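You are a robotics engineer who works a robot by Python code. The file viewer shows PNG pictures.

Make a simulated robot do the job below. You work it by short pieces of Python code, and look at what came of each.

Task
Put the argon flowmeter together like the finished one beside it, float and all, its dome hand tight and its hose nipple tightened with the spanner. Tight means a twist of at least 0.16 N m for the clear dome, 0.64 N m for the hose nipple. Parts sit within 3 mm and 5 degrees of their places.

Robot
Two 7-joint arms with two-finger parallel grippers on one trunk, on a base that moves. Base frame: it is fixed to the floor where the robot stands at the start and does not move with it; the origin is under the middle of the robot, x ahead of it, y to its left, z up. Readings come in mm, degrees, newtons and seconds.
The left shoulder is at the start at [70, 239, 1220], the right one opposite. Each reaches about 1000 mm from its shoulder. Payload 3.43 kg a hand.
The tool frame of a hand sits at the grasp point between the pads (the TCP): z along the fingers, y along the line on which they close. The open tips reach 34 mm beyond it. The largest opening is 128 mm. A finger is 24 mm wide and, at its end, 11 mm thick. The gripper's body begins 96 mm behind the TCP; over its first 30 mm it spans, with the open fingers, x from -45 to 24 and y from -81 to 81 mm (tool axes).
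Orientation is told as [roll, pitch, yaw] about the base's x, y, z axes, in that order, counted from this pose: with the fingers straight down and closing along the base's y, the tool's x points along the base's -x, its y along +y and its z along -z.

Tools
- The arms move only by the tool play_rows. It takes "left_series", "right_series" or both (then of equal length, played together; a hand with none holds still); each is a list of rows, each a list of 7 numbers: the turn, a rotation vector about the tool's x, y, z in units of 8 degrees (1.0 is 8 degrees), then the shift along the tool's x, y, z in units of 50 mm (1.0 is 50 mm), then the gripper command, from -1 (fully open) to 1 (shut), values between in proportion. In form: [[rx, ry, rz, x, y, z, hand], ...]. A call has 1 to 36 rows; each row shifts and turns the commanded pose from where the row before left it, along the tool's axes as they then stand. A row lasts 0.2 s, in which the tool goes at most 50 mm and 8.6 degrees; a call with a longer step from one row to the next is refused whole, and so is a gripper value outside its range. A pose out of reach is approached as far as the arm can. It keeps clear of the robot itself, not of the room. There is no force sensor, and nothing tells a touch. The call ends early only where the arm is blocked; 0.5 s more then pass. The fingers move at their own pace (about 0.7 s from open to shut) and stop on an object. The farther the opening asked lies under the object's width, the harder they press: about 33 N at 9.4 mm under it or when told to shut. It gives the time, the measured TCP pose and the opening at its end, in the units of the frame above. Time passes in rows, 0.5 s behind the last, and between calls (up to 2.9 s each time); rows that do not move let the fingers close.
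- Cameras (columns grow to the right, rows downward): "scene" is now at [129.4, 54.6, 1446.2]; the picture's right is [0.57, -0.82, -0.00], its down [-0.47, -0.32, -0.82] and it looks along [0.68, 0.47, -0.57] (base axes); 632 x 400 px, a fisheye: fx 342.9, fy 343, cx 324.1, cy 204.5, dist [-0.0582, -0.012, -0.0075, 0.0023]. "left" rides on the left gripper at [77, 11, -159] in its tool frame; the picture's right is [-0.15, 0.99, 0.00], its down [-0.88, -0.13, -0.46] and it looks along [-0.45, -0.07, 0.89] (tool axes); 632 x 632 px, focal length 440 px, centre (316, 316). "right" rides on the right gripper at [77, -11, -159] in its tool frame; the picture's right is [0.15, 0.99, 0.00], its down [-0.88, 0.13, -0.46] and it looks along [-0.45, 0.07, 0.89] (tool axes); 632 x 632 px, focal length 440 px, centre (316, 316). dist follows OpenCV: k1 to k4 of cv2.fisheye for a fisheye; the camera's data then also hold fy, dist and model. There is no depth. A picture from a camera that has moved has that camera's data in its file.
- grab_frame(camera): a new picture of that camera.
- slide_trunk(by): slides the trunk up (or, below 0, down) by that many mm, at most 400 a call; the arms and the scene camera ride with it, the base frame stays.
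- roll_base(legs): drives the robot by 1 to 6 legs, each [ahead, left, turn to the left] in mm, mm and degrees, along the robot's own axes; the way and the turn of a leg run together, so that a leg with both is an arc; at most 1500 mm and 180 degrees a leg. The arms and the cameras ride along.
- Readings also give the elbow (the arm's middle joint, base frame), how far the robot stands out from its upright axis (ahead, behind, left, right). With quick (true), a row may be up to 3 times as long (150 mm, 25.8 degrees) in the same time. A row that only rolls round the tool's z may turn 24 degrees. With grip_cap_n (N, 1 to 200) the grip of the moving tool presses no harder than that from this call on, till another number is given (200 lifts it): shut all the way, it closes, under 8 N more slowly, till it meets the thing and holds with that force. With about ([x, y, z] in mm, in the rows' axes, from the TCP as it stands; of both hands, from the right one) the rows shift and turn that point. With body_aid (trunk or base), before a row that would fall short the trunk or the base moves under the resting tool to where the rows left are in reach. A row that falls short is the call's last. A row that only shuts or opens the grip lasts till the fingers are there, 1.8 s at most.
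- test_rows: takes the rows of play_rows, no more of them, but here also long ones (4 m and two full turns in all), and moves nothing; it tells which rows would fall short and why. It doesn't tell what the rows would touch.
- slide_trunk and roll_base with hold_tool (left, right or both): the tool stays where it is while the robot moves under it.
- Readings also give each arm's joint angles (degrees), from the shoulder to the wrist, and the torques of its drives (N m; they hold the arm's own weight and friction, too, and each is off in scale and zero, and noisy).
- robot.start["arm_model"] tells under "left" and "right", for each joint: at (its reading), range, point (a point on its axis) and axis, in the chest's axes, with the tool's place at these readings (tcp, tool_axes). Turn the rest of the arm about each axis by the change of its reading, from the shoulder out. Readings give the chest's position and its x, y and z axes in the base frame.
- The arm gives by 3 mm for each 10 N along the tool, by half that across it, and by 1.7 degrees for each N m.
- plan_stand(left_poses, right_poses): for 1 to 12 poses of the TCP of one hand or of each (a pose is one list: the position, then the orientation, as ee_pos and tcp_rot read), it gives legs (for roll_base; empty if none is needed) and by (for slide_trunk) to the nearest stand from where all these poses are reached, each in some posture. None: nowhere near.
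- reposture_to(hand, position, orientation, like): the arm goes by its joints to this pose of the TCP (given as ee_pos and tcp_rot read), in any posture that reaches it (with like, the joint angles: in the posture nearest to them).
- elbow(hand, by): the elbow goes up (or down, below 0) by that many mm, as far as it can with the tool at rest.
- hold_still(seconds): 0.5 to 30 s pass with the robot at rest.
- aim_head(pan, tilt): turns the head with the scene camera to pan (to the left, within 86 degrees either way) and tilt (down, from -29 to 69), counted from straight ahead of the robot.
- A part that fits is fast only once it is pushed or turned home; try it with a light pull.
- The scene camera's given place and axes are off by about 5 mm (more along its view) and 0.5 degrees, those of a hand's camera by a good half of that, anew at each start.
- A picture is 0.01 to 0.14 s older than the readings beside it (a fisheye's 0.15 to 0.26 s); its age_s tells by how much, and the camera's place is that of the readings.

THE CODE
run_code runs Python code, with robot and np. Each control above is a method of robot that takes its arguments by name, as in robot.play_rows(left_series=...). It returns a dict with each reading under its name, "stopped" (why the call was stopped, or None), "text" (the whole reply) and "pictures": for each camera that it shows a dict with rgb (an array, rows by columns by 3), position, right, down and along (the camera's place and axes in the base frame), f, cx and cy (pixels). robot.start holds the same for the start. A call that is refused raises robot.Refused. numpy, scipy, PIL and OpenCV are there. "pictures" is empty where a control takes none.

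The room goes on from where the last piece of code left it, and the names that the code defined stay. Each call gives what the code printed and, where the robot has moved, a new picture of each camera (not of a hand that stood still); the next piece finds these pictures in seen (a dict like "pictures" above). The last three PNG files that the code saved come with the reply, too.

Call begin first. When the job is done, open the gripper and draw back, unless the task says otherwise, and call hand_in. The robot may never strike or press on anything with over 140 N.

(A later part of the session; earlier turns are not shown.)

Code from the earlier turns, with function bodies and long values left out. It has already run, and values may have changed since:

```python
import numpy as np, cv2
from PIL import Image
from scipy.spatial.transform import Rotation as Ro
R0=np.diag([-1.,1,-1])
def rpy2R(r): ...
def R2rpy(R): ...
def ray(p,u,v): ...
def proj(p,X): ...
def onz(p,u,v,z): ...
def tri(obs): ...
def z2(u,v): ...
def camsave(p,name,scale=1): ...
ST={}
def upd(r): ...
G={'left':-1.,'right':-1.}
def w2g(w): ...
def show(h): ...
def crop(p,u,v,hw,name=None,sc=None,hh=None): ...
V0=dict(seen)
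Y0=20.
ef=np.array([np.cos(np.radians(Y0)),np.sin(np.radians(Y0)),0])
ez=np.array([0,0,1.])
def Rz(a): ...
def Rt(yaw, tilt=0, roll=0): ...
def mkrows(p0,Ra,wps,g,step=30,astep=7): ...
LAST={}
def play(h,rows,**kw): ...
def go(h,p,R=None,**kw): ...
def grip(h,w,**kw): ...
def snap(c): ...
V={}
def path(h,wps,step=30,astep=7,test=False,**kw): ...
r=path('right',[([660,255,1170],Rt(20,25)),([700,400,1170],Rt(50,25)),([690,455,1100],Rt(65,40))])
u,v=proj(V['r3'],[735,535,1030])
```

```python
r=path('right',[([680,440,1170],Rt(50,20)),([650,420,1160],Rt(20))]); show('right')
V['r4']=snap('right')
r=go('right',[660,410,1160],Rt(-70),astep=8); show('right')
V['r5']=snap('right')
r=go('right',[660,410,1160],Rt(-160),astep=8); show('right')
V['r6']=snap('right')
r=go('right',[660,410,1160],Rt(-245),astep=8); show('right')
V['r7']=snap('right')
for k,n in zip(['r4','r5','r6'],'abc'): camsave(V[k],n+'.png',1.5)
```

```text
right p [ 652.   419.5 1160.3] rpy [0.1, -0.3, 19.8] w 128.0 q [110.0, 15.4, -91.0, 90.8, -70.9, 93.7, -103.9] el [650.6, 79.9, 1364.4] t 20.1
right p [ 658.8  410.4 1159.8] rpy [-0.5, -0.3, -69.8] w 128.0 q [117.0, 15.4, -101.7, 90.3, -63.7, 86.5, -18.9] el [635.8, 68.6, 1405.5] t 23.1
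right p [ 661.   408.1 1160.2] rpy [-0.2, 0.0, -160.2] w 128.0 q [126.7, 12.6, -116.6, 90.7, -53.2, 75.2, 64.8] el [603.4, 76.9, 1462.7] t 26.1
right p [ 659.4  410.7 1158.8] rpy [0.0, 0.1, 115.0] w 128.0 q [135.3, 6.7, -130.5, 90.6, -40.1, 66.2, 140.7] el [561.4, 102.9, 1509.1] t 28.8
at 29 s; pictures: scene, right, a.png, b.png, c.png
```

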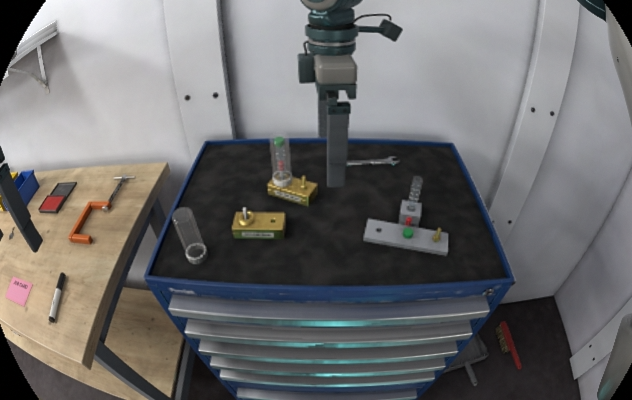

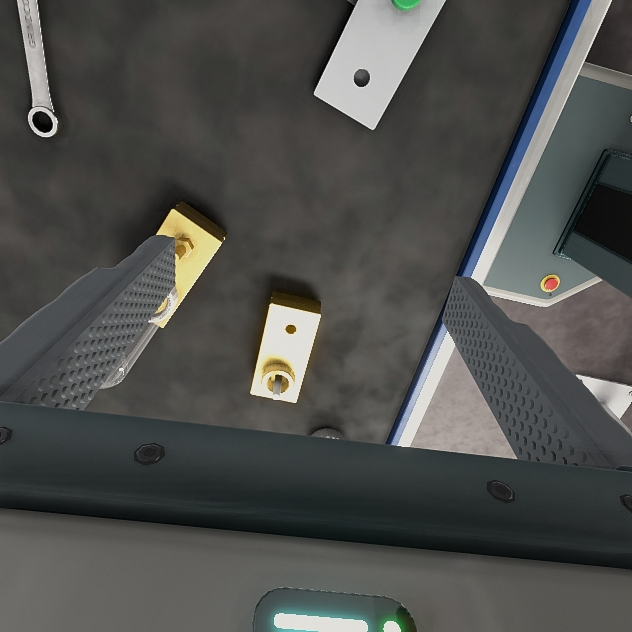

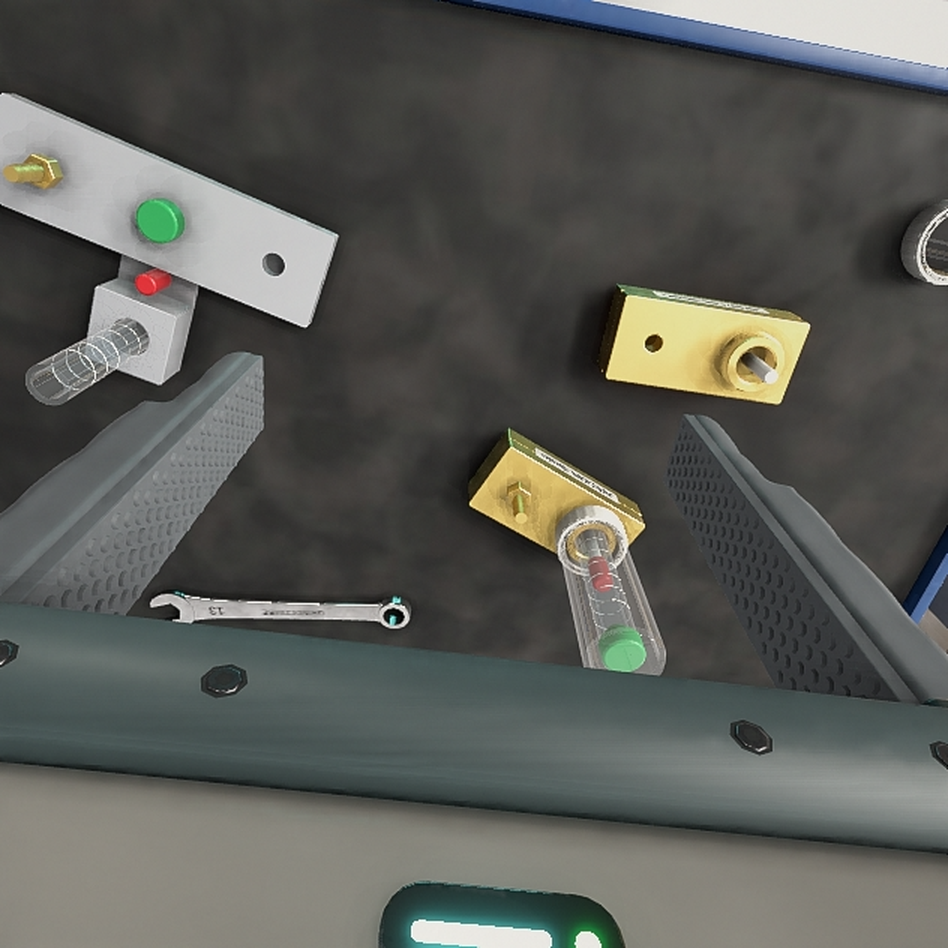

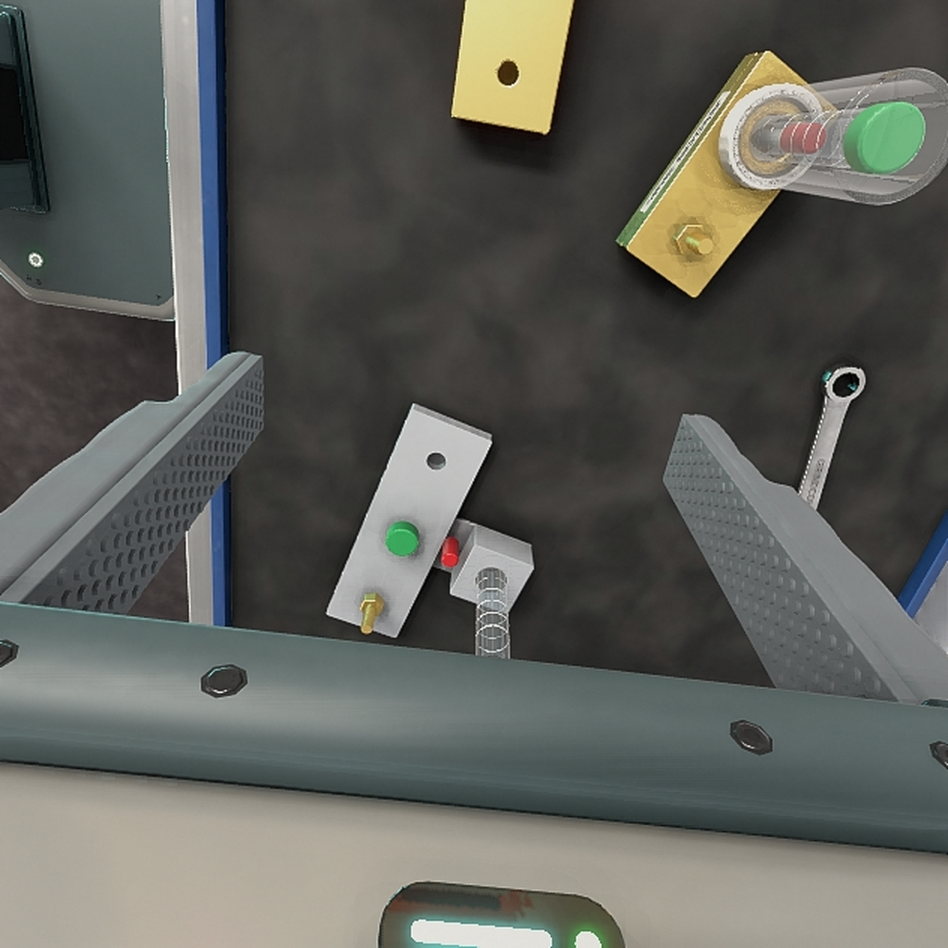

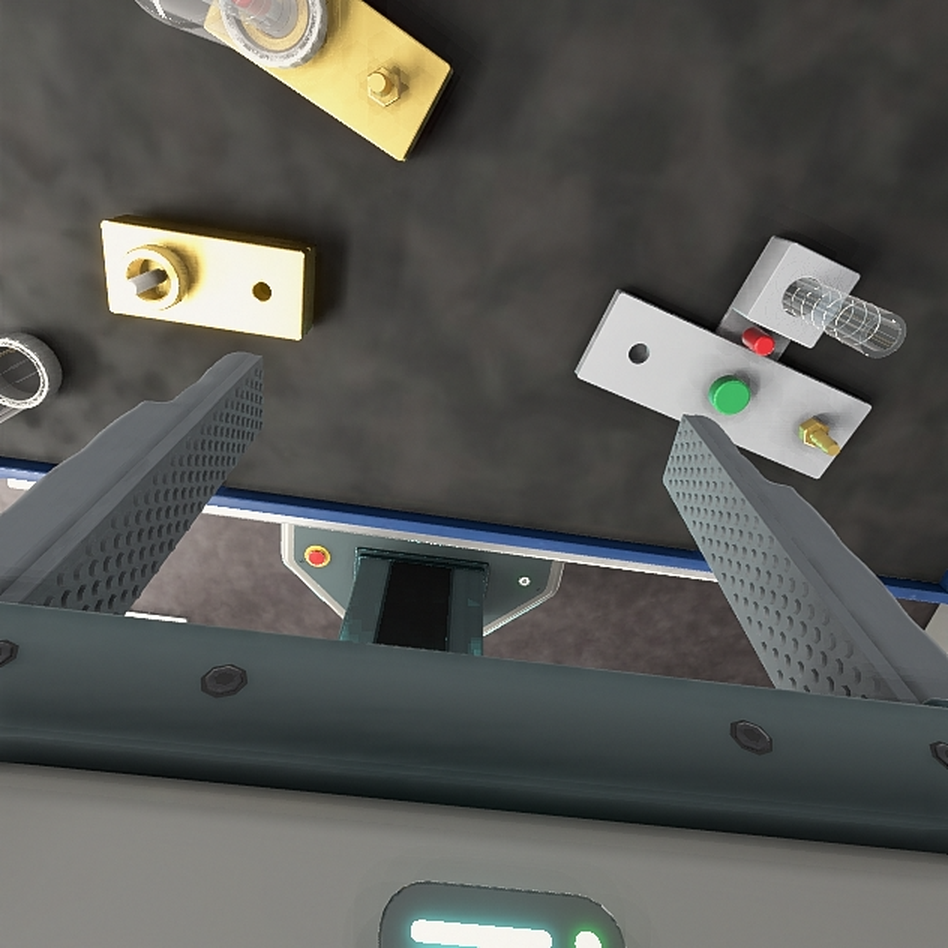

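```python
from scipy.optimize import least_squares
from scipy import ndimage as ndi
V['r0']=dict(V0['right']); V['r0']['hand']='right'
def holec(p,u,v,rad):
    g=p['rgb'].astype(float)[...,:2].mean(2)
    x0,y0=int(round(u-rad)),int(round(v-rad))
    if x0<0 or y0<0 or x0+2*rad>=632 or y0+2*rad>=632: return None
    s_=g[y0:y0+2*rad+1,x0:x0+2*rad+1]
    s_=cv2.resize(s_,None,fx=6,fy=6,interpolation=cv2.INTER_CUBIC)
    bg=np.percentile(s_,65); lo=np.percentile(s_,4)
    m=s_<lo+0.68*(bg-lo)
    lab,n=ndi.label(m); c=s_.shape[0]/2
    best=None
    for i in range(1,n+1):
        mm=ndi.binary_fill_holes(lab==i)
        if mm.sum()<600: continue
        yy,xx=np.nonzero(mm); d=np.hypot(xx.mean()-c,yy.mean()-c)
        if best is None or d<best[0]: best=(d,mm)
    cs,_=cv2.findContours(best[1].astype(np.uint8),cv2.RETR_EXTERNAL,cv2.CHAIN_APPROX_NONE)
    h=cv2.convexHull(cs[0]);mk=np.zeros_like(best[1],np.uint8);cv2.fillPoly(mk,[h],1)
    yy,xx=np.nonzero(mk)
    return (x0+(xx.mean()+.5)/6-.5,y0+(yy.mean()+.5)/6-.5,np.sqrt(mk.sum()/np.pi)/3)
OB={}
OB['rh']={k:holec(V[k],u,v,13) for k,(u,v) in dict(r0=(206,175),r1=(346,227),r2=(400,204),r4=(182,176),r5=(291,307),r6=(425,235),r7=(361,77)).items()}
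OB['bh']={k:holec(V[k],u,v,12) for k,(u,v) in dict(r0=(388,214),r1=(594,278),r3=(479,154),r4=(436,229),r5=(339,49),r6=(175,194),r7=(291,329)).items()}
for n in OB:
    print(n,{k:np.round(x,2) for k,x in OB[n].items()}); print(tri([(V[k],x[0],x[1]) for k,x in OB[n].items()]))
for k in ['r1','r4','r5','r6','r7']:
    p=V[k];R=p['tR'];print(k,R.T@(p['position']-p['tp']),R.T@p['right']*100,R.T@p['along']*100)
```

```text
rh {'r0': array([205.75, 175.39,  10.91]), 'r1': array([346.26, 226.52,  14.46]), 'r2': array([399.7 , 204.04,  14.84]), 'r4': array([181.91, 175.85,  15.21]), 'r5': array([290.24, 306.94,  12.3 ]), 'r6': array([425.37, 235.4 ,  13.83]), 'r7': array([361.32,  77.5 ,  17.43])}
(array([682.68, 319.81, 972.25]), array([0.72, 0.61, 1.39, 0.83, 1.05, 2.  , 1.41]))
bh {'r0': array([387.65, 213.33,   8.64]), 'r1': array([592.97, 278.13,  11.61]), 'r3': array([478.34, 154.24,  14.94]), 'r4': array([435.44, 228.37,  12.13]), 'r5': array([338.21,  48.13,  15.9 ]), 'r6': array([174.29, 193.96,  12.93]), 'r7': array([290.36, 328.81,  10.27])}
(array([623.07, 506.59, 989.47]), array([0.35, 0.57, 1.13, 0.46, 0.47, 1.64, 1.1 ]))
r1 [  75.65  -11.47 -157.45] [14.66 98.92 -0.14] [-45.14   6.81  88.98]
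r4 [  76.18  -12.28 -158.02] [14.82 98.9  -0.08] [-44.83   6.79  89.13]
r5 [  76.46   -9.61 -159.52] [14.72 98.91 -0.06] [-44.94   6.75  89.08]
r6 [  79.03  -11.64 -158.76] [14.69 98.93  0.16] [-45.2    6.57  88.96]
r7 [  77.95  -12.77 -158.86] [14.48 98.95  0.05] [-45.07   6.55  89.02]
at 29 s; pictures: none, as the robot has not moved
```

```python
def edgefit(g,a,b,w=3.0,trim=0.15):
    a=np.array(a,float);b=np.array(b,float);d=b-a;L=np.linalg.norm(d);d/=L;n=np.array([-d[1],d[0]])
    ts=np.linspace(trim*L,(1-trim)*L,int(max(8,L*0.7)));ss=np.arange(-w,w+.01,.1);pts=[]
    for t in ts:
        q=a+t*d+ss[:,None]*n
        if q.min()<1 or q.max()>630: continue
        pr=ndi.map_coordinates(g,[q[:,1],q[:,0]],order=1)
        gr=np.abs(ndi.gaussian_filter1d(pr,5,order=1));i=gr.argmax()
        pts.append((t,ss[i]))
    pts=np.array(pts)
    f=least_squares(lambda x:x[0]+x[1]*pts[:,0]-pts[:,1],[np.median(pts[:,1]),0],loss='cauchy',f_scale=.3).x
    return a+f[0]*n, d+f[1]*n
def corr(p,x):
    q=dict(p);M=np.stack([p['right'],p['down'],p['along']],1)
    U,_,Vt=np.linalg.svd(M);M=U@Vt
    q['position']=p['position']+M@x[:3]
    M=M@Ro.from_rotvec(np.radians(x[3:6])).as_matrix()
    q['right'],q['down'],q['along']=M[:,0],M[:,1],M[:,2]
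    if len(x)>6: q['cx']=p['cx']+x[6];q['cy']=p['cy']+x[6]
    return q
def blob(p,u,v,rad,fn):
    x0,y0=int(round(u-rad)),int(round(v-rad))
    s_=p['rgb'][max(y0,0):y0+2*rad+1,max(x0,0):x0+2*rad+1].astype(np.float32)
    s_=cv2.resize(s_,None,fx=6,fy=6,interpolation=cv2.INTER_CUBIC)
    m=fn(s_[...,0],s_[...,1],s_[...,2]);lab,n=ndi.label(m);i=np.argmax(np.bincount(lab.ravel())[1:])+1
    yy,xx=np.nonzero(ndi.binary_fill_holes(lab==i))
    return (max(x0,0)+(xx.mean()+.5)/6-.5,max(y0,0)+(yy.mean()+.5)/6-.5,np.sqrt(len(xx)/np.pi)/3)
green=lambda r,g,b:(g-r>35)&(g-b>20)
red=lambda r,g,b:(r-g>55)
OB['cap']={k:blob(V[k],*proj(V[k],[686.8,267.6,982]),28,green) for k in ['r0','r1','r2','r4','r5','r6']}
OB['mcap']={k:blob(V[k],*proj(V[k],[732,538,1078]),36,green) for k in ['r0','r3','r5']}
def ba(OB,V,x0=None,f=0.5):
    names=list(OB);X0=[tri([(V[k],o[0],o[1]) for k,o in OB[n].items()])[0] for n in names]
    def res(x):
        out=[];C={k:corr(V[k],np.r_[x[:6],-0.5]) for k in V if any(k in OB[n] for n in names)}
        for i,n in enumerate(names):
            for k,o in OB[n].items(): out+=list(proj(C[k],x[6+3*i:9+3*i])-o[:2])
        return np.r_[out,x[:3]/3*f,x[3:6]/.4*f]
    s_=least_squares(res,np.r_[np.zeros(6),np.ravel(X0)])
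    print('cam',s_.x[:6]);j=0
    for i,n in enumerate(names):
        print(n,s_.x[6+3*i:9+3*i],{k:tuple(np.round(s_.fun[j+2*m:j+2*m+2],1).tolist()) for m,k in enumerate(OB[n])});j+=2*len(OB[n])
    return np.r_[s_.x[:6],-0.5]
CX={}
CX['right']=ba(OB,V)
```

```text
cam [ 0.84 -2.26 -0.07 -0.   -0.19  0.18]
rh [682.25 319.23 969.19] {'r0': (-0.1, 0.3), 'r1': (-0.2, 0.2), 'r2': (0.4, -0.1), 'r4': (-0.3, 0.4), 'r5': (-0.7, -0.2), 'r6': (0.4, -0.7), 'r7': (0.6, 0.2)}
bh [622.78 508.09 984.94] {'r0': (0.3, 0.6), 'r1': (-0.4, 0.0), 'r3': (0.5, 0.1), 'r4': (-0.1, 0.3), 'r5': (-0.3, 0.1), 'r6': (0.2, -0.8), 'r7': (0.7, 0.4)}
cap [686.67 264.5  975.44] {'r0': (-0.0, -0.1), 'r1': (-0.2, -0.4), 'r2': (0.2, 0.3), 'r4': (-0.3, 0.2), 'r5': (-0.8, -0.4), 'r6': (0.0, -0.8)}
mcap [ 733.53  540.52 1087.42] {'r0': (1.1, 0.2), 'r3': (-0.6, 0.1), 'r5': (-0.3, 0.1)}
at 29 s; pictures: none, as the robot has not moved
```

```python
from PIL import ImageDraw
def C(p):
    return corr(p,CX[p['hand']]) if p.get('hand') in CX else p
def rect(p,O,ax,ay,xr,yr,sc=8,grid=10,lab0=(0,0),gamma=1,marks=()):
    q=C(p)
    xs=np.arange(xr[0],xr[1],1/sc);ys=np.arange(yr[1],yr[0],-1/sc)
    X=np.array(O,float)+xs[None,:,None]*ax+ys[:,None,None]*ay
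    uv=proj(q,X.reshape(-1,3)).reshape(len(ys),len(xs),2).astype(np.float32)
    im=cv2.remap(p['rgb'],uv[...,0],uv[...,1],cv2.INTER_CUBIC)
    if gamma!=1: im=(255*(im/255.)**gamma).astype(np.uint8)
    im=Image.fromarray(im);d=ImageDraw.Draw(im,'RGBA')
    if grid:
        for x in np.arange(np.ceil((xr[0]+lab0[0])/grid)*grid,xr[1]+lab0[0],grid):
            px=(x-lab0[0]-xr[0])*sc;d.line([px,0,px,im.height],fill=(0,255,255,70));d.text((px+2,2),'%g'%x,fill=(255,255,0))
        for y in np.arange(np.ceil((yr[0]+lab0[1])/grid)*grid,yr[1]+lab0[1],grid):
            py=(yr[1]-y+lab0[1])*sc;d.line([0,py,im.width,py],fill=(0,255,255,70));d.text((2,py-11),'%g'%y,fill=(255,255,0))
    for m in marks:
        m=np.atleast_2d(m);pts=[]
        for X in m:
            o=q['position'];dd=X-o;n=np.cross(ax,ay);Y=o+dd*((np.array(O)-o)@n)/(dd@n)-O
            pts.append(((Y@ax-xr[0])*sc,(yr[1]-Y@ay)*sc))
        if len(pts)==1: d.ellipse([pts[0][0]-2,pts[0][1]-2,pts[0][0]+2,pts[0][1]+2],fill=(255,0,255))
        else: d.line(pts,fill=(255,0,255,200))
    return im
def side(p,xy,z0,z1,hw=25,**kw):
    o=C(p)['position'];d=np.array([xy[0]-o[0],xy[1]-o[1],0]);d/=np.linalg.norm(d)
    ax=np.array([d[1],-d[0],0])
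    return rect(p,[xy[0],xy[1],0],ax,ez,(-hw,hw),(z0,z1),**kw)
def top(p,X,hw=20,hh=None,**kw):
    hh=hh or hw
    return rect(p,X,np.array([1.,0,0]),np.array([0,1.,0]),(-hw,hw),(-hh,hh),lab0=(X[0],X[1]),**kw)
def hcat(ims,name):
    W=sum(i.width+6 for i in ims);H=max(i.height for i in ims);o=Image.new('RGB',(W,H),(255,255,255));x=0
    for i in ims:o.paste(i,(x,0));x+=i.width+6
    o.save(name)
def circ(c,r,n=48):
    a=np.linspace(0,2*np.pi,n);return np.array(c,float)+np.stack([r*np.cos(a),r*np.sin(a),0*a],1)
hcat([side(V['r3'],[733.5,540.5],970,1110),side(V['r2'],[742,271],960,1100),side(V['r3'],[605,554],970,1110)],'a.png')
hcat([side(V['r2'],[693,208],955,1010,15,sc=14,grid=5),side(V['r2'],[686.7,264.5],955,1010,15,sc=14,grid=5),side(V['r2'],[714,268],955,1010,15,sc=14,grid=5)],'b.png')
hcat([top(V[k],[615,532,985],45,60,sc=6) for k in ['r4','r6','r7']],'c.png')
print(LAST['r']['pictures'].keys())
```

```text
dict_keys([])
at 29 s; pictures: a.png, b.png, c.png
```

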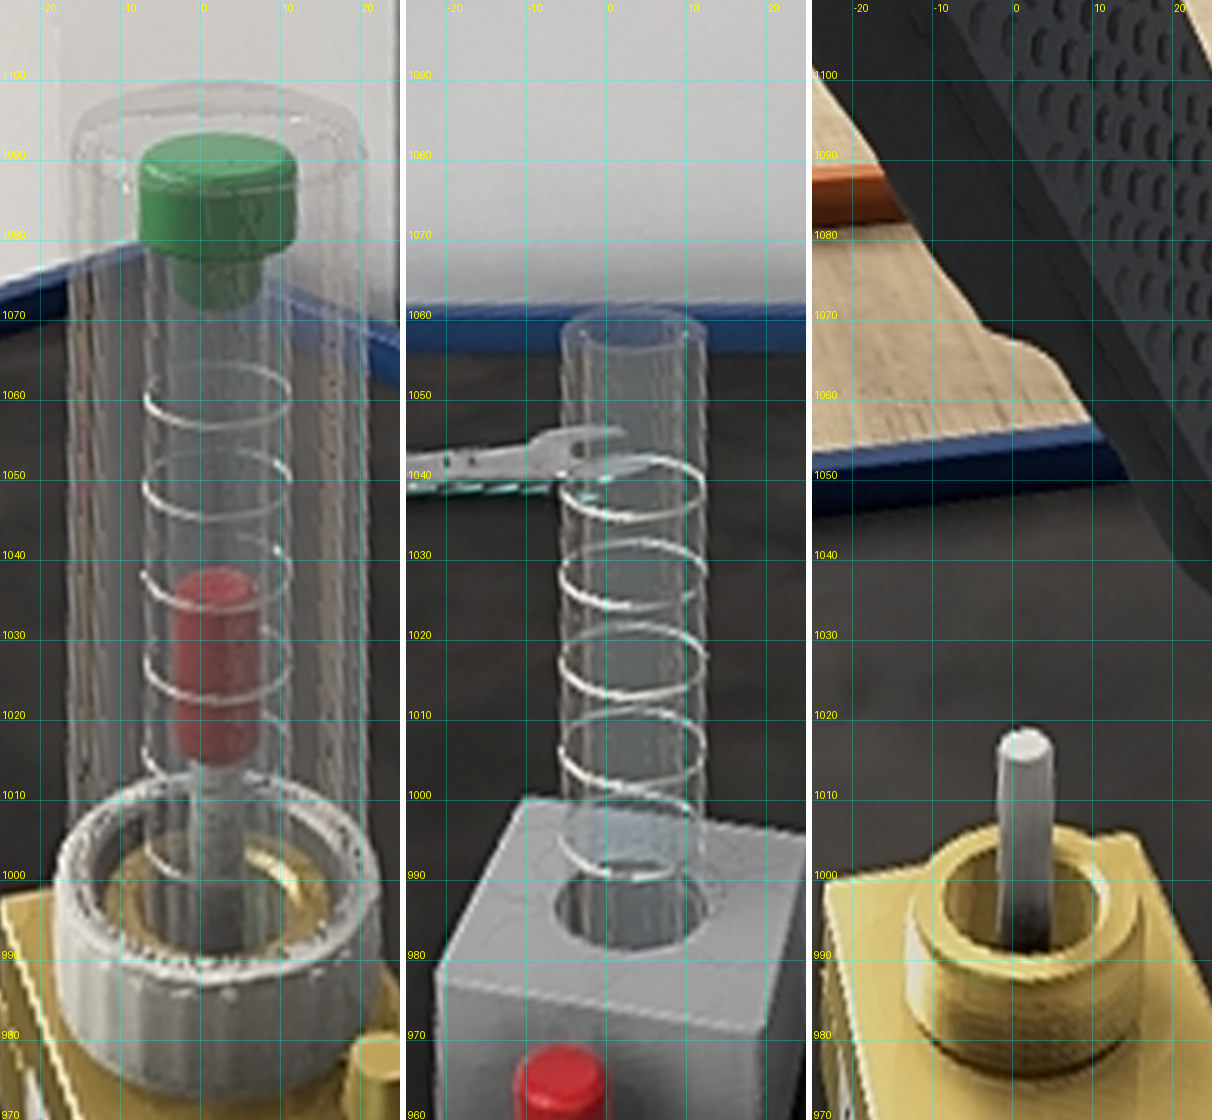

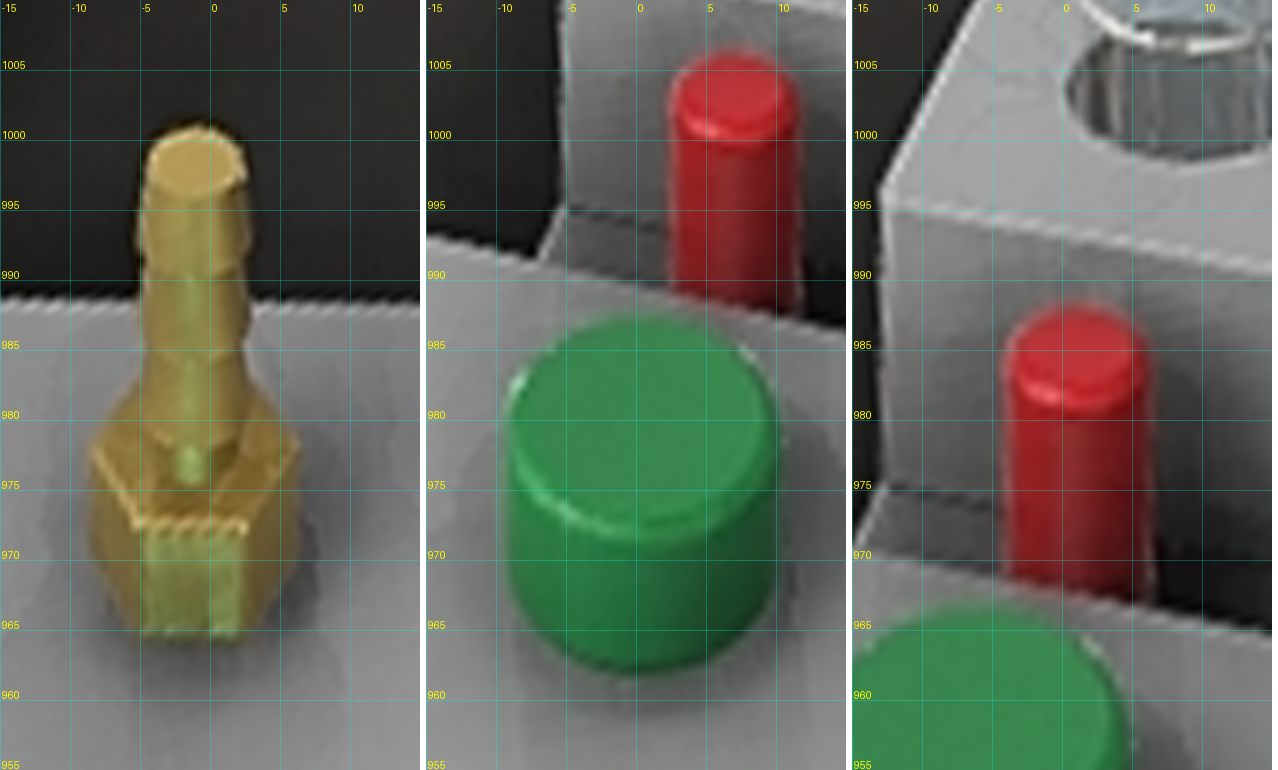

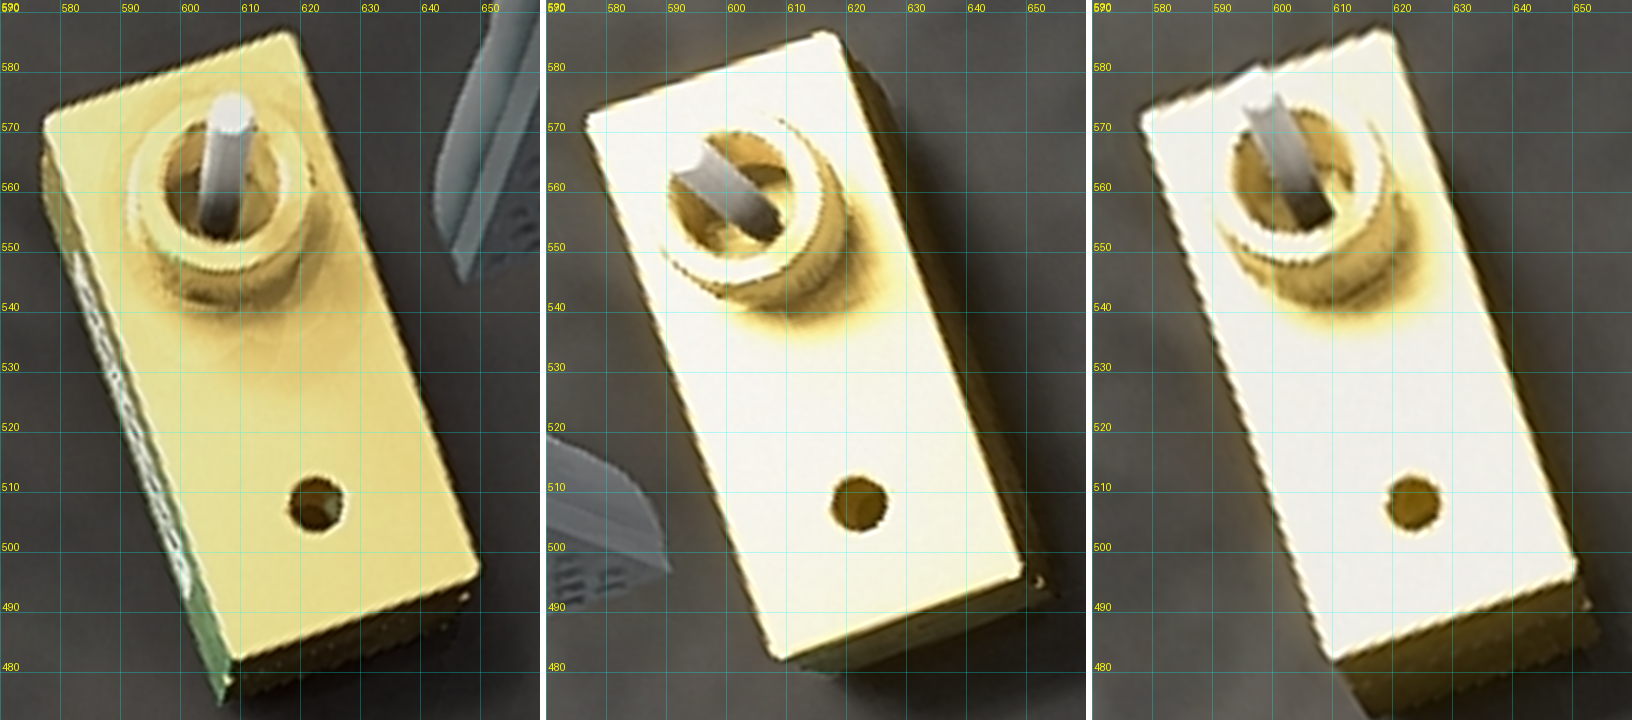

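```python
def roll(h,deg,per=20,dz=0,**kw):
    # deg>0: about tool z (clockwise seen from above when the fingers point down)
    n=int(np.ceil(abs(deg)/per))
    return play(h,[[0,0,deg/n/8,0,0,dz/n/50,G[h]]]*n,**kw)
r=roll('right',-235); show('right')
r=go('right',[720,200,1170],Rt(-10)); show('right')
V['r8']=snap('right')
r=path('left',[([450,640,1220],Rt(10)),([610,500,1170],Rt(0))]); show('left'); print(r['text'])
V['l1']=snap('left')
```

```text
right p [ 660.4  411.4 1160.5] rpy [0.4, 0.0, -9.6] w 128.0 q [110.8, 16.5, -92.2, 90.6, -70.2, 93.0, -76.0] el [652.6, 68.2, 1368.1] t 31.7
right p [ 717.3  199.  1167.6] rpy [-0.1, 0.2, -10.4] w 128.0 q [112.2, 43.0, -92.4, 103.5, -71.1, 98.5, -88.1] el [637.3, -126.5, 1343.7] t 33.9
OFF by [-44.3  35.5  13.7] ['left hand out of reach, approached as far as the arm can: row 15 (row 15: joint 1, 2 at its end (1 is at the shoulder); short by 29.0 mm and 2.0 degrees)', "left joints allow a turn about the tool's z of: [220.0, -110.0]"]
left p [ 565.7  535.5 1183.7] rpy [-0.2, 0.2, 2.7] w 127.9 q [-65.7, 146.4, 89.0, 105.7, 112.9, -96.3, 55.8] el [337.3, 782.6, 1372.8] t 38.5
time_s: 38.5
left_ee_pos: [565.7, 535.5, 1183.7]
left_tcp_rot: [-0.2, 0.2, 2.7]
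left_grip_width: 127.9
left_joint angles: [-65.7, 146.4, 89.0, 105.7, 112.9, -96.3, 55.8]
left_joint torques: [23.53, 1.52, 9.81, -3.54, 0.29, -0.23, 0.11]
left_elbow: [337.3, 782.6, 1372.8]
left hand out of reach, approached as far as the arm can: row 15 (row 15: joint 1, 2 at its end (1 is at the shoulder); short by 29.0 mm and 2.0 degrees)
right_ee_pos: [717.6, 198.1, 1168.8]
right_tcp_rot: [-0.1, 0.2, -10.4]
right_grip_width: 128.0
right_joint angles: [112.5, 43.1, -92.3, 103.6, -70.9, 98.7, -87.9]
right_joint torques: [15.28, -4.36, 8.62, -3.01, -0.09, 0.09, -0.2]
right_elbow: [635.8, -126.4, 1346.3]
left joints allow a turn about the tool's z of: [220.0, -110.0]
trunk travel left (down, up): [-700.0, 240.0]
robot x, y, heading: [102.3, 219.6, 20.0]
stands out: [623.0, 299.0, 516.0, 581.0]
chest position: [108.5, 221.9, 1219.9]
chest axes: [[0.9395, 0.3426, -0.0041], [-0.3426, 0.9395, 0.0003], [0.004, 0.0011, 1.0]]
head pan, tilt: [0.0, 42.0]
at 38 s; pictures: scene, right, left
```

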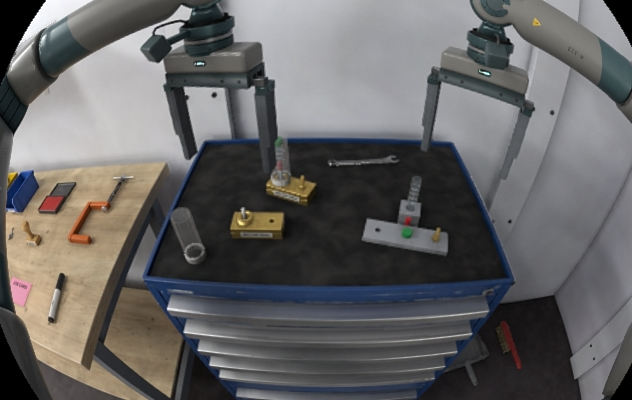

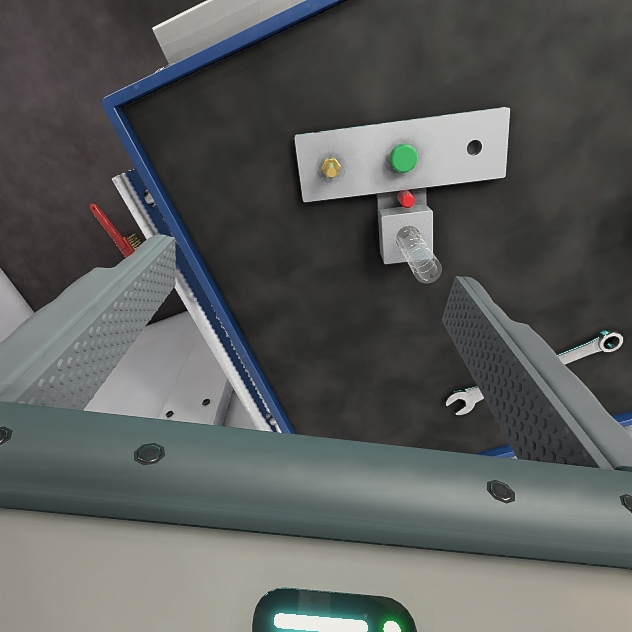

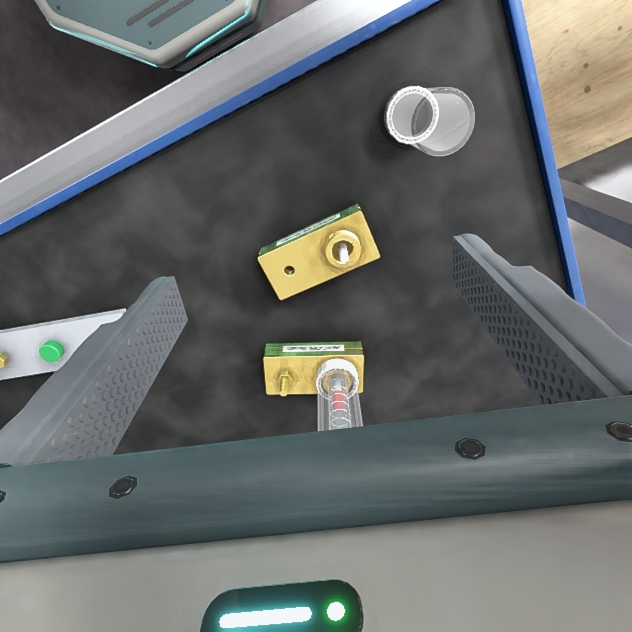

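```python
r=go('left',[380,700,1330],Rt(0)); show('left')
try:
    r=upd(robot.reposture_to(hand='left',position=[380,720,1330],orientation=[0,0,0],like=[105,50,-90,125,-70,100,-90])); print(r['text'])
except robot.Refused as e: print('refused',e)
```

```text
left p [ 380.3  699.7 1331. ] rpy [0.2, -0.3, 0.1] w 127.9 q [-23.4, 124.1, 60.3, 108.4, 130.9, -105.8, 28.8] el [84.1, 826.4, 1454.1] t 41.8
refused it found no way there; nothing moved
at 42 s; pictures: scene, left
```

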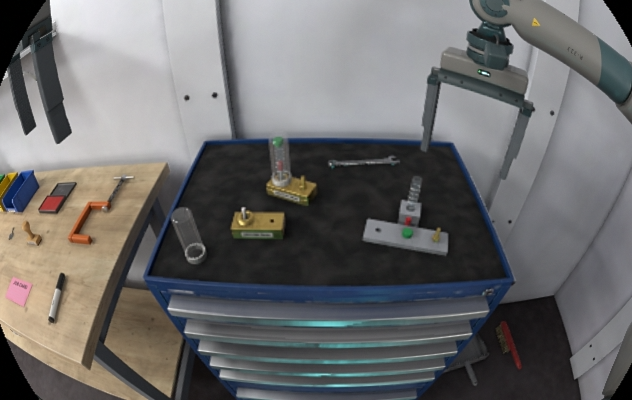

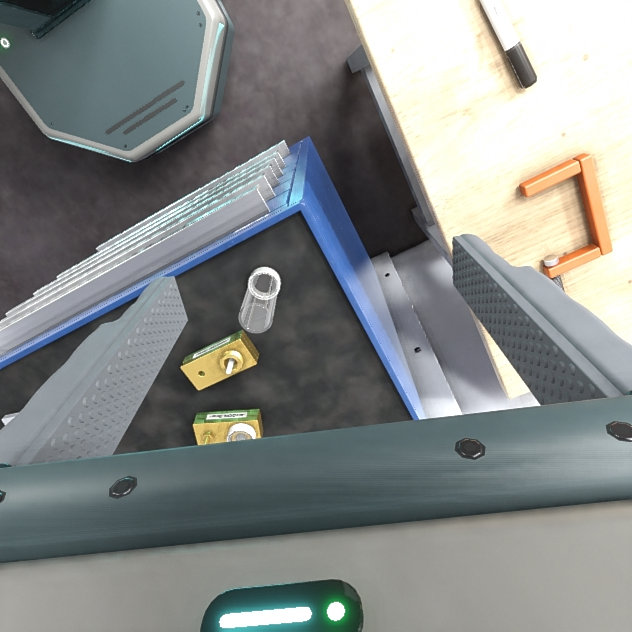

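```python
AM=robot.start['arm_model']
CH=dict(p=np.array([108.,222,1220]),R=Rz(20))
def fk(h,q,full=False):
    m=AM[h];R=np.eye(3);t=np.zeros(3);pts=[];axs=[]
    for i in range(7):
        a=np.array(m['axis'][i]);a=a/np.linalg.norm(a);c=np.array(m['point'][i])
        pts.append(CH['p']+CH['R']@(R@c+t));axs.append(CH['R']@R@a)
        Ri=Ro.from_rotvec(a*np.radians(q[i]-m['at'][i])).as_matrix()
        t=R@(c-Ri@c)+t;R=R@Ri
    p=CH['p']+CH['R']@(R@np.array(m['tcp'])+t);Rt_=CH['R']@R@np.array(m['tool_axes']).T
    return (p,Rt_,np.array(pts),np.array(axs)) if full else (p,Rt_)
def ik(h,p,R,q0,wq=0.002):
    rg=np.array(AM[h]['range']);q0=np.clip(np.array(q0,float),rg[:,0]+1,rg[:,1]-1)
    def f(q):
        a,b=fk(h,q);return np.r_[a-p,np.degrees(Ro.from_matrix(b@R.T).as_rotvec())*3,(q-q0)*wq]
    s_=least_squares(f,q0,bounds=(rg[:,0],rg[:,1]),max_nfev=60)
    return s_.x,np.linalg.norm(s_.fun[:6])
print(fk('left',ST['left']['q'])[0],fk('right',ST['right']['q'])[0])
for q0 in ([105,50,-90,125,-70,100,-90],[105,50,-90,125,110,-100,90],[60,60,-50,110,110,-100,50]):
  for p,R in [([380,720,1330],Rt(0)),([600,560,1170],Rt(0)),([580,680,1120],Rt(-71,40)),([595,590,975],Rt(109,-55))]:
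    q,e=ik('left',np.array(p,float),R,q0);print(p,np.round(q),round(e,1),fk('left',q,True)[2][3])
```

```text
[ 377.14  695.81 1335.81] [ 715.85  194.71 1173.22]
[380, 720, 1330] [ 141.   60. -100.  106.  -54.  115. -148.] 0.0 [ 113.84  854.25 1406.53]
[600, 560, 1170] [ 106.   33.  -85.   99.  -74.  102. -132.] 0.0 [ 358.55  784.   1329.75]
[580, 680, 1120] [ 139.   55. -147.  127. -105.   22. -172.] 114.3 [ 149.37  853.48 1399.89]
[595, 590, 975] [ 77.  57. -88.  99. -48.  51. -70.] 0.0 [ 213.81  874.47 1162.05]
[380, 720, 1330] [ 141.   60. -100.  106.  126. -115.   32.] 0.0 [ 113.81  854.3  1406.44]
[600, 560, 1170] [ 106.   33.  -85.   99.  106. -102.   48.] 0.0 [ 358.49  784.06 1329.71]
[580, 680, 1120] [ 83.  57. -68.  94. 120. -83. -52.] 0.0 [ 211.35  879.11 1204.07]
[595, 590, 975] [ 72.  56. -81.  99. 128. -54. 113.] 0.0 [ 210.66  872.4  1143.95]
[380, 720, 1330] [ 141.   60. -100.  106.  126. -115.   32.] 0.0 [ 113.81  854.3  1406.44]
[600, 560, 1170] [  94.   30.  -66.   99.   98. -115.   51.] 0.0 [ 385.27  776.37 1259.64]
[580, 680, 1120] [ 65.  49. -36.  94. 107. -99. -46.] 0.0 [ 246.93  853.99 1119.2 ]
[595, 590, 975] [ 61.  55. -65.  99. 120. -60. 118.] 0.0 [ 206.37  863.38 1101.9 ]
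at 42 s; pictures: none, as the robot has not moved
```

```python
def jpath(h,qa,qb):
    qa=np.array(qa,float);qb=np.array(qb,float)
    for t in np.linspace(0,1,7):
        p,R,pts,_=fk(h,qa+t*(qb-qa),True);print('  ',np.round(p),np.round(R2rpy(R)),np.round(pts[3]))
for p,R,q0 in [([400,760,1250],Rt(-20,10),[90,60,-70,100,120,-95,20]),([330,800,1230],Rt(0,0),[80,70,-60,110,120,-100,30])]:
    q,e=ik('left',np.array(p,float),R,q0);print(np.round(q),e);jpath('left',ST['left']['q'],q)
```

```text
[ 106.   69.  -65.  112.  112. -114.   11.] 0.000379235592381666
   [ 377.  696. 1336.] [ 0. -1.  0.] [  85.  826. 1457.]
   [ 309.  771. 1334.] [-1. -5. 10.] [ -11.  835. 1420.]
   [ 264.  817. 1299.] [-7. -9. 14.] [ -64.  847. 1352.]
   [ 263.  832. 1252.] [-13. -11.  12.] [ -64.  865. 1280.]
   [ 301.  822. 1222.] [-15. -13.   4.] [ -18.  883. 1234.]
   [ 355.  793. 1222.] [-10. -13.  -8.] [  50.  895. 1235.]
   [ 400.  760. 1250.] [ -0. -10. -20.] [ 114.  892. 1284.]
[ 135.   76. -101.  114.  114. -115.   22.] 0.000363077543584048
   [ 377.  696. 1336.] [ 0. -1.  0.] [  85.  826. 1457.]
   [ 295.  777. 1334.] [-1. -4. 14.] [ -25.  827. 1428.]
   [ 238.  823. 1291.] [-7. -5. 21.] [ -87.  835. 1357.]
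   [ 233.  837. 1236.] [-14.  -5.  21.] [ -90.  853. 1283.]
   [ 268.  826. 1202.] [-16.  -5.  14.] [ -48.  874. 1243.]
   [ 309.  808. 1201.] [-11.  -3.   5.] [   8.  888. 1254.]
   [ 330.  800. 1230.] [-0. -0.  0.] [  41.  885. 1311.]
at 42 s; pictures: none, as the robot has not moved
```

```python
p=np.array([420,760,1230.]);R=Rt(-30,20)
q,e=ik('left',p,R,[95,65,-70,105,115,-95,10]);print(np.round(q),e);jpath('left',ST['left']['q'],q)
try:
    r=upd(robot.reposture_to(hand='left',position=p.tolist(),orientation=R2rpy(R).tolist(),like=q.tolist())); print(r['text'])
except robot.Refused as e: print('refused',e)
```

```text
[ 102.   74.  -65.  113.  111. -102.   -4.] 2.2295210359476846e-05
   [ 377.  696. 1336.] [ 0. -1.  0.] [  85.  826. 1457.]
   [ 319.  767. 1333.] [-1. -6.  7.] [  -8.  833. 1425.]
   [ 280.  814. 1301.] [ -6. -11.  10.] [ -63.  844. 1362.]
   [ 279.  832. 1257.] [-11. -16.   7.] [ -71.  860. 1293.]
   [ 315.  824. 1223.] [-13. -20.  -1.] [ -37.  878. 1244.]
   [ 370.  796. 1214.] [ -9. -22. -15.] [  23.  892. 1232.]
   [ 420.  760. 1230.] [ -0. -20. -30.] [  84.  895. 1265.]
time_s: 48.7
left_ee_pos: [419.4, 759.3, 1230.8]
left_tcp_rot: [-0.2, -20.3, -29.9]
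left_grip_width: 127.9
left_joint angles: [101.0, 73.4, -62.2, 113.4, 111.7, -102.8, -2.5]
left_joint torques: [13.23, -4.41, 8.12, -1.93, 0.11, 0.26, 0.15]
left_elbow: [86.2, 897.0, 1258.2]
right_ee_pos: [717.6, 198.5, 1168.1]
right_tcp_rot: [-0.2, 0.2, -10.4]
right_grip_width: 128.0
right_joint angles: [113.1, 42.9, -92.9, 103.2, -70.5, 98.6, -88.3]
right_joint torques: [15.71, -4.67, 8.25, -2.65, -0.05, 0.25, -0.13]
right_elbow: [633.7, -124.2, 1348.4]
trunk travel left (down, up): [-700.0, 240.0]
robot x, y, heading: [102.3, 219.6, 20.0]
stands out: [624.0, 299.0, 722.0, 579.0]
chest position: [108.1, 222.0, 1214.2]
chest axes: [[0.9395, 0.3426, -0.0035], [-0.3426, 0.9395, -0.0008], [0.003, 0.0019, 1.0]]
head pan, tilt: [0.0, 42.0]
at 49 s; pictures: scene, left
```

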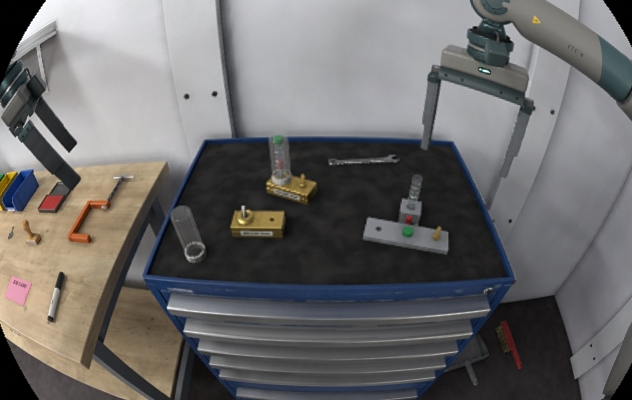

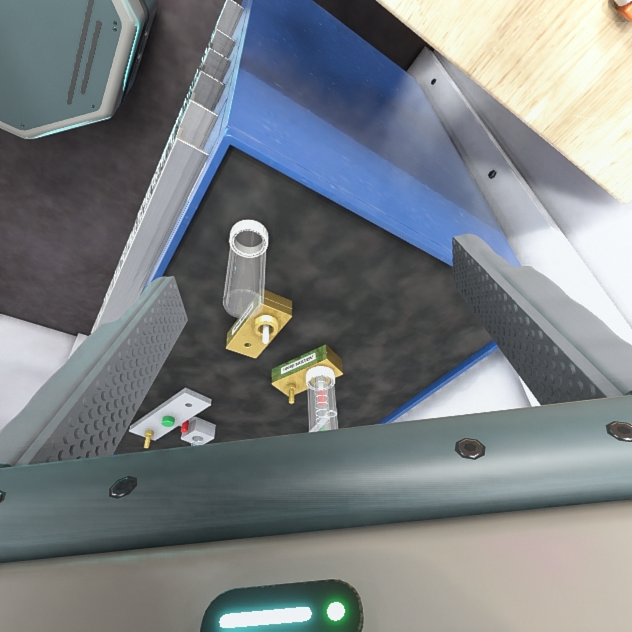

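```python
r=path('left',[([560,580,1200],Rt(-60,10)),([620,490,1160],Rt(-70))]); show('left')
V['l2']=snap('left')
r=go('left',[625,480,1160],Rt(20),astep=8); show('left')
V['l3']=snap('left')
r=go('left',[625,490,1160],Rt(110),astep=8); show('left')
V['l4']=snap('left')
for k,n in zip(['l2','l3','l4'],'abc'): camsave(V[k],n+'.png',1.2)
```

```text
left p [ 620.5  489.6 1157.9] rpy [-0.3, 0.3, -70.0] w 127.9 q [106.0, 24.4, -84.8, 97.3, 106.2, -99.9, -15.2] el [402.0, 739.6, 1333.6] t 51.7
left p [ 624.8  482.2 1159.6] rpy [0.1, 0.0, 20.0] w 127.9 q [112.5, 23.5, -94.0, 96.8, 110.7, -92.6, 73.0] el [392.6, 730.3, 1371.4] t 55.5
left p [ 624.5  487.4 1159.4] rpy [-0.1, -0.1, 109.9] w 127.9 q [120.5, 22.9, -105.9, 96.9, 117.1, -84.0, 158.5] el [373.1, 719.6, 1420.5] t 58.4
at 58 s; pictures: scene, left, a.png, b.png, c.png
```

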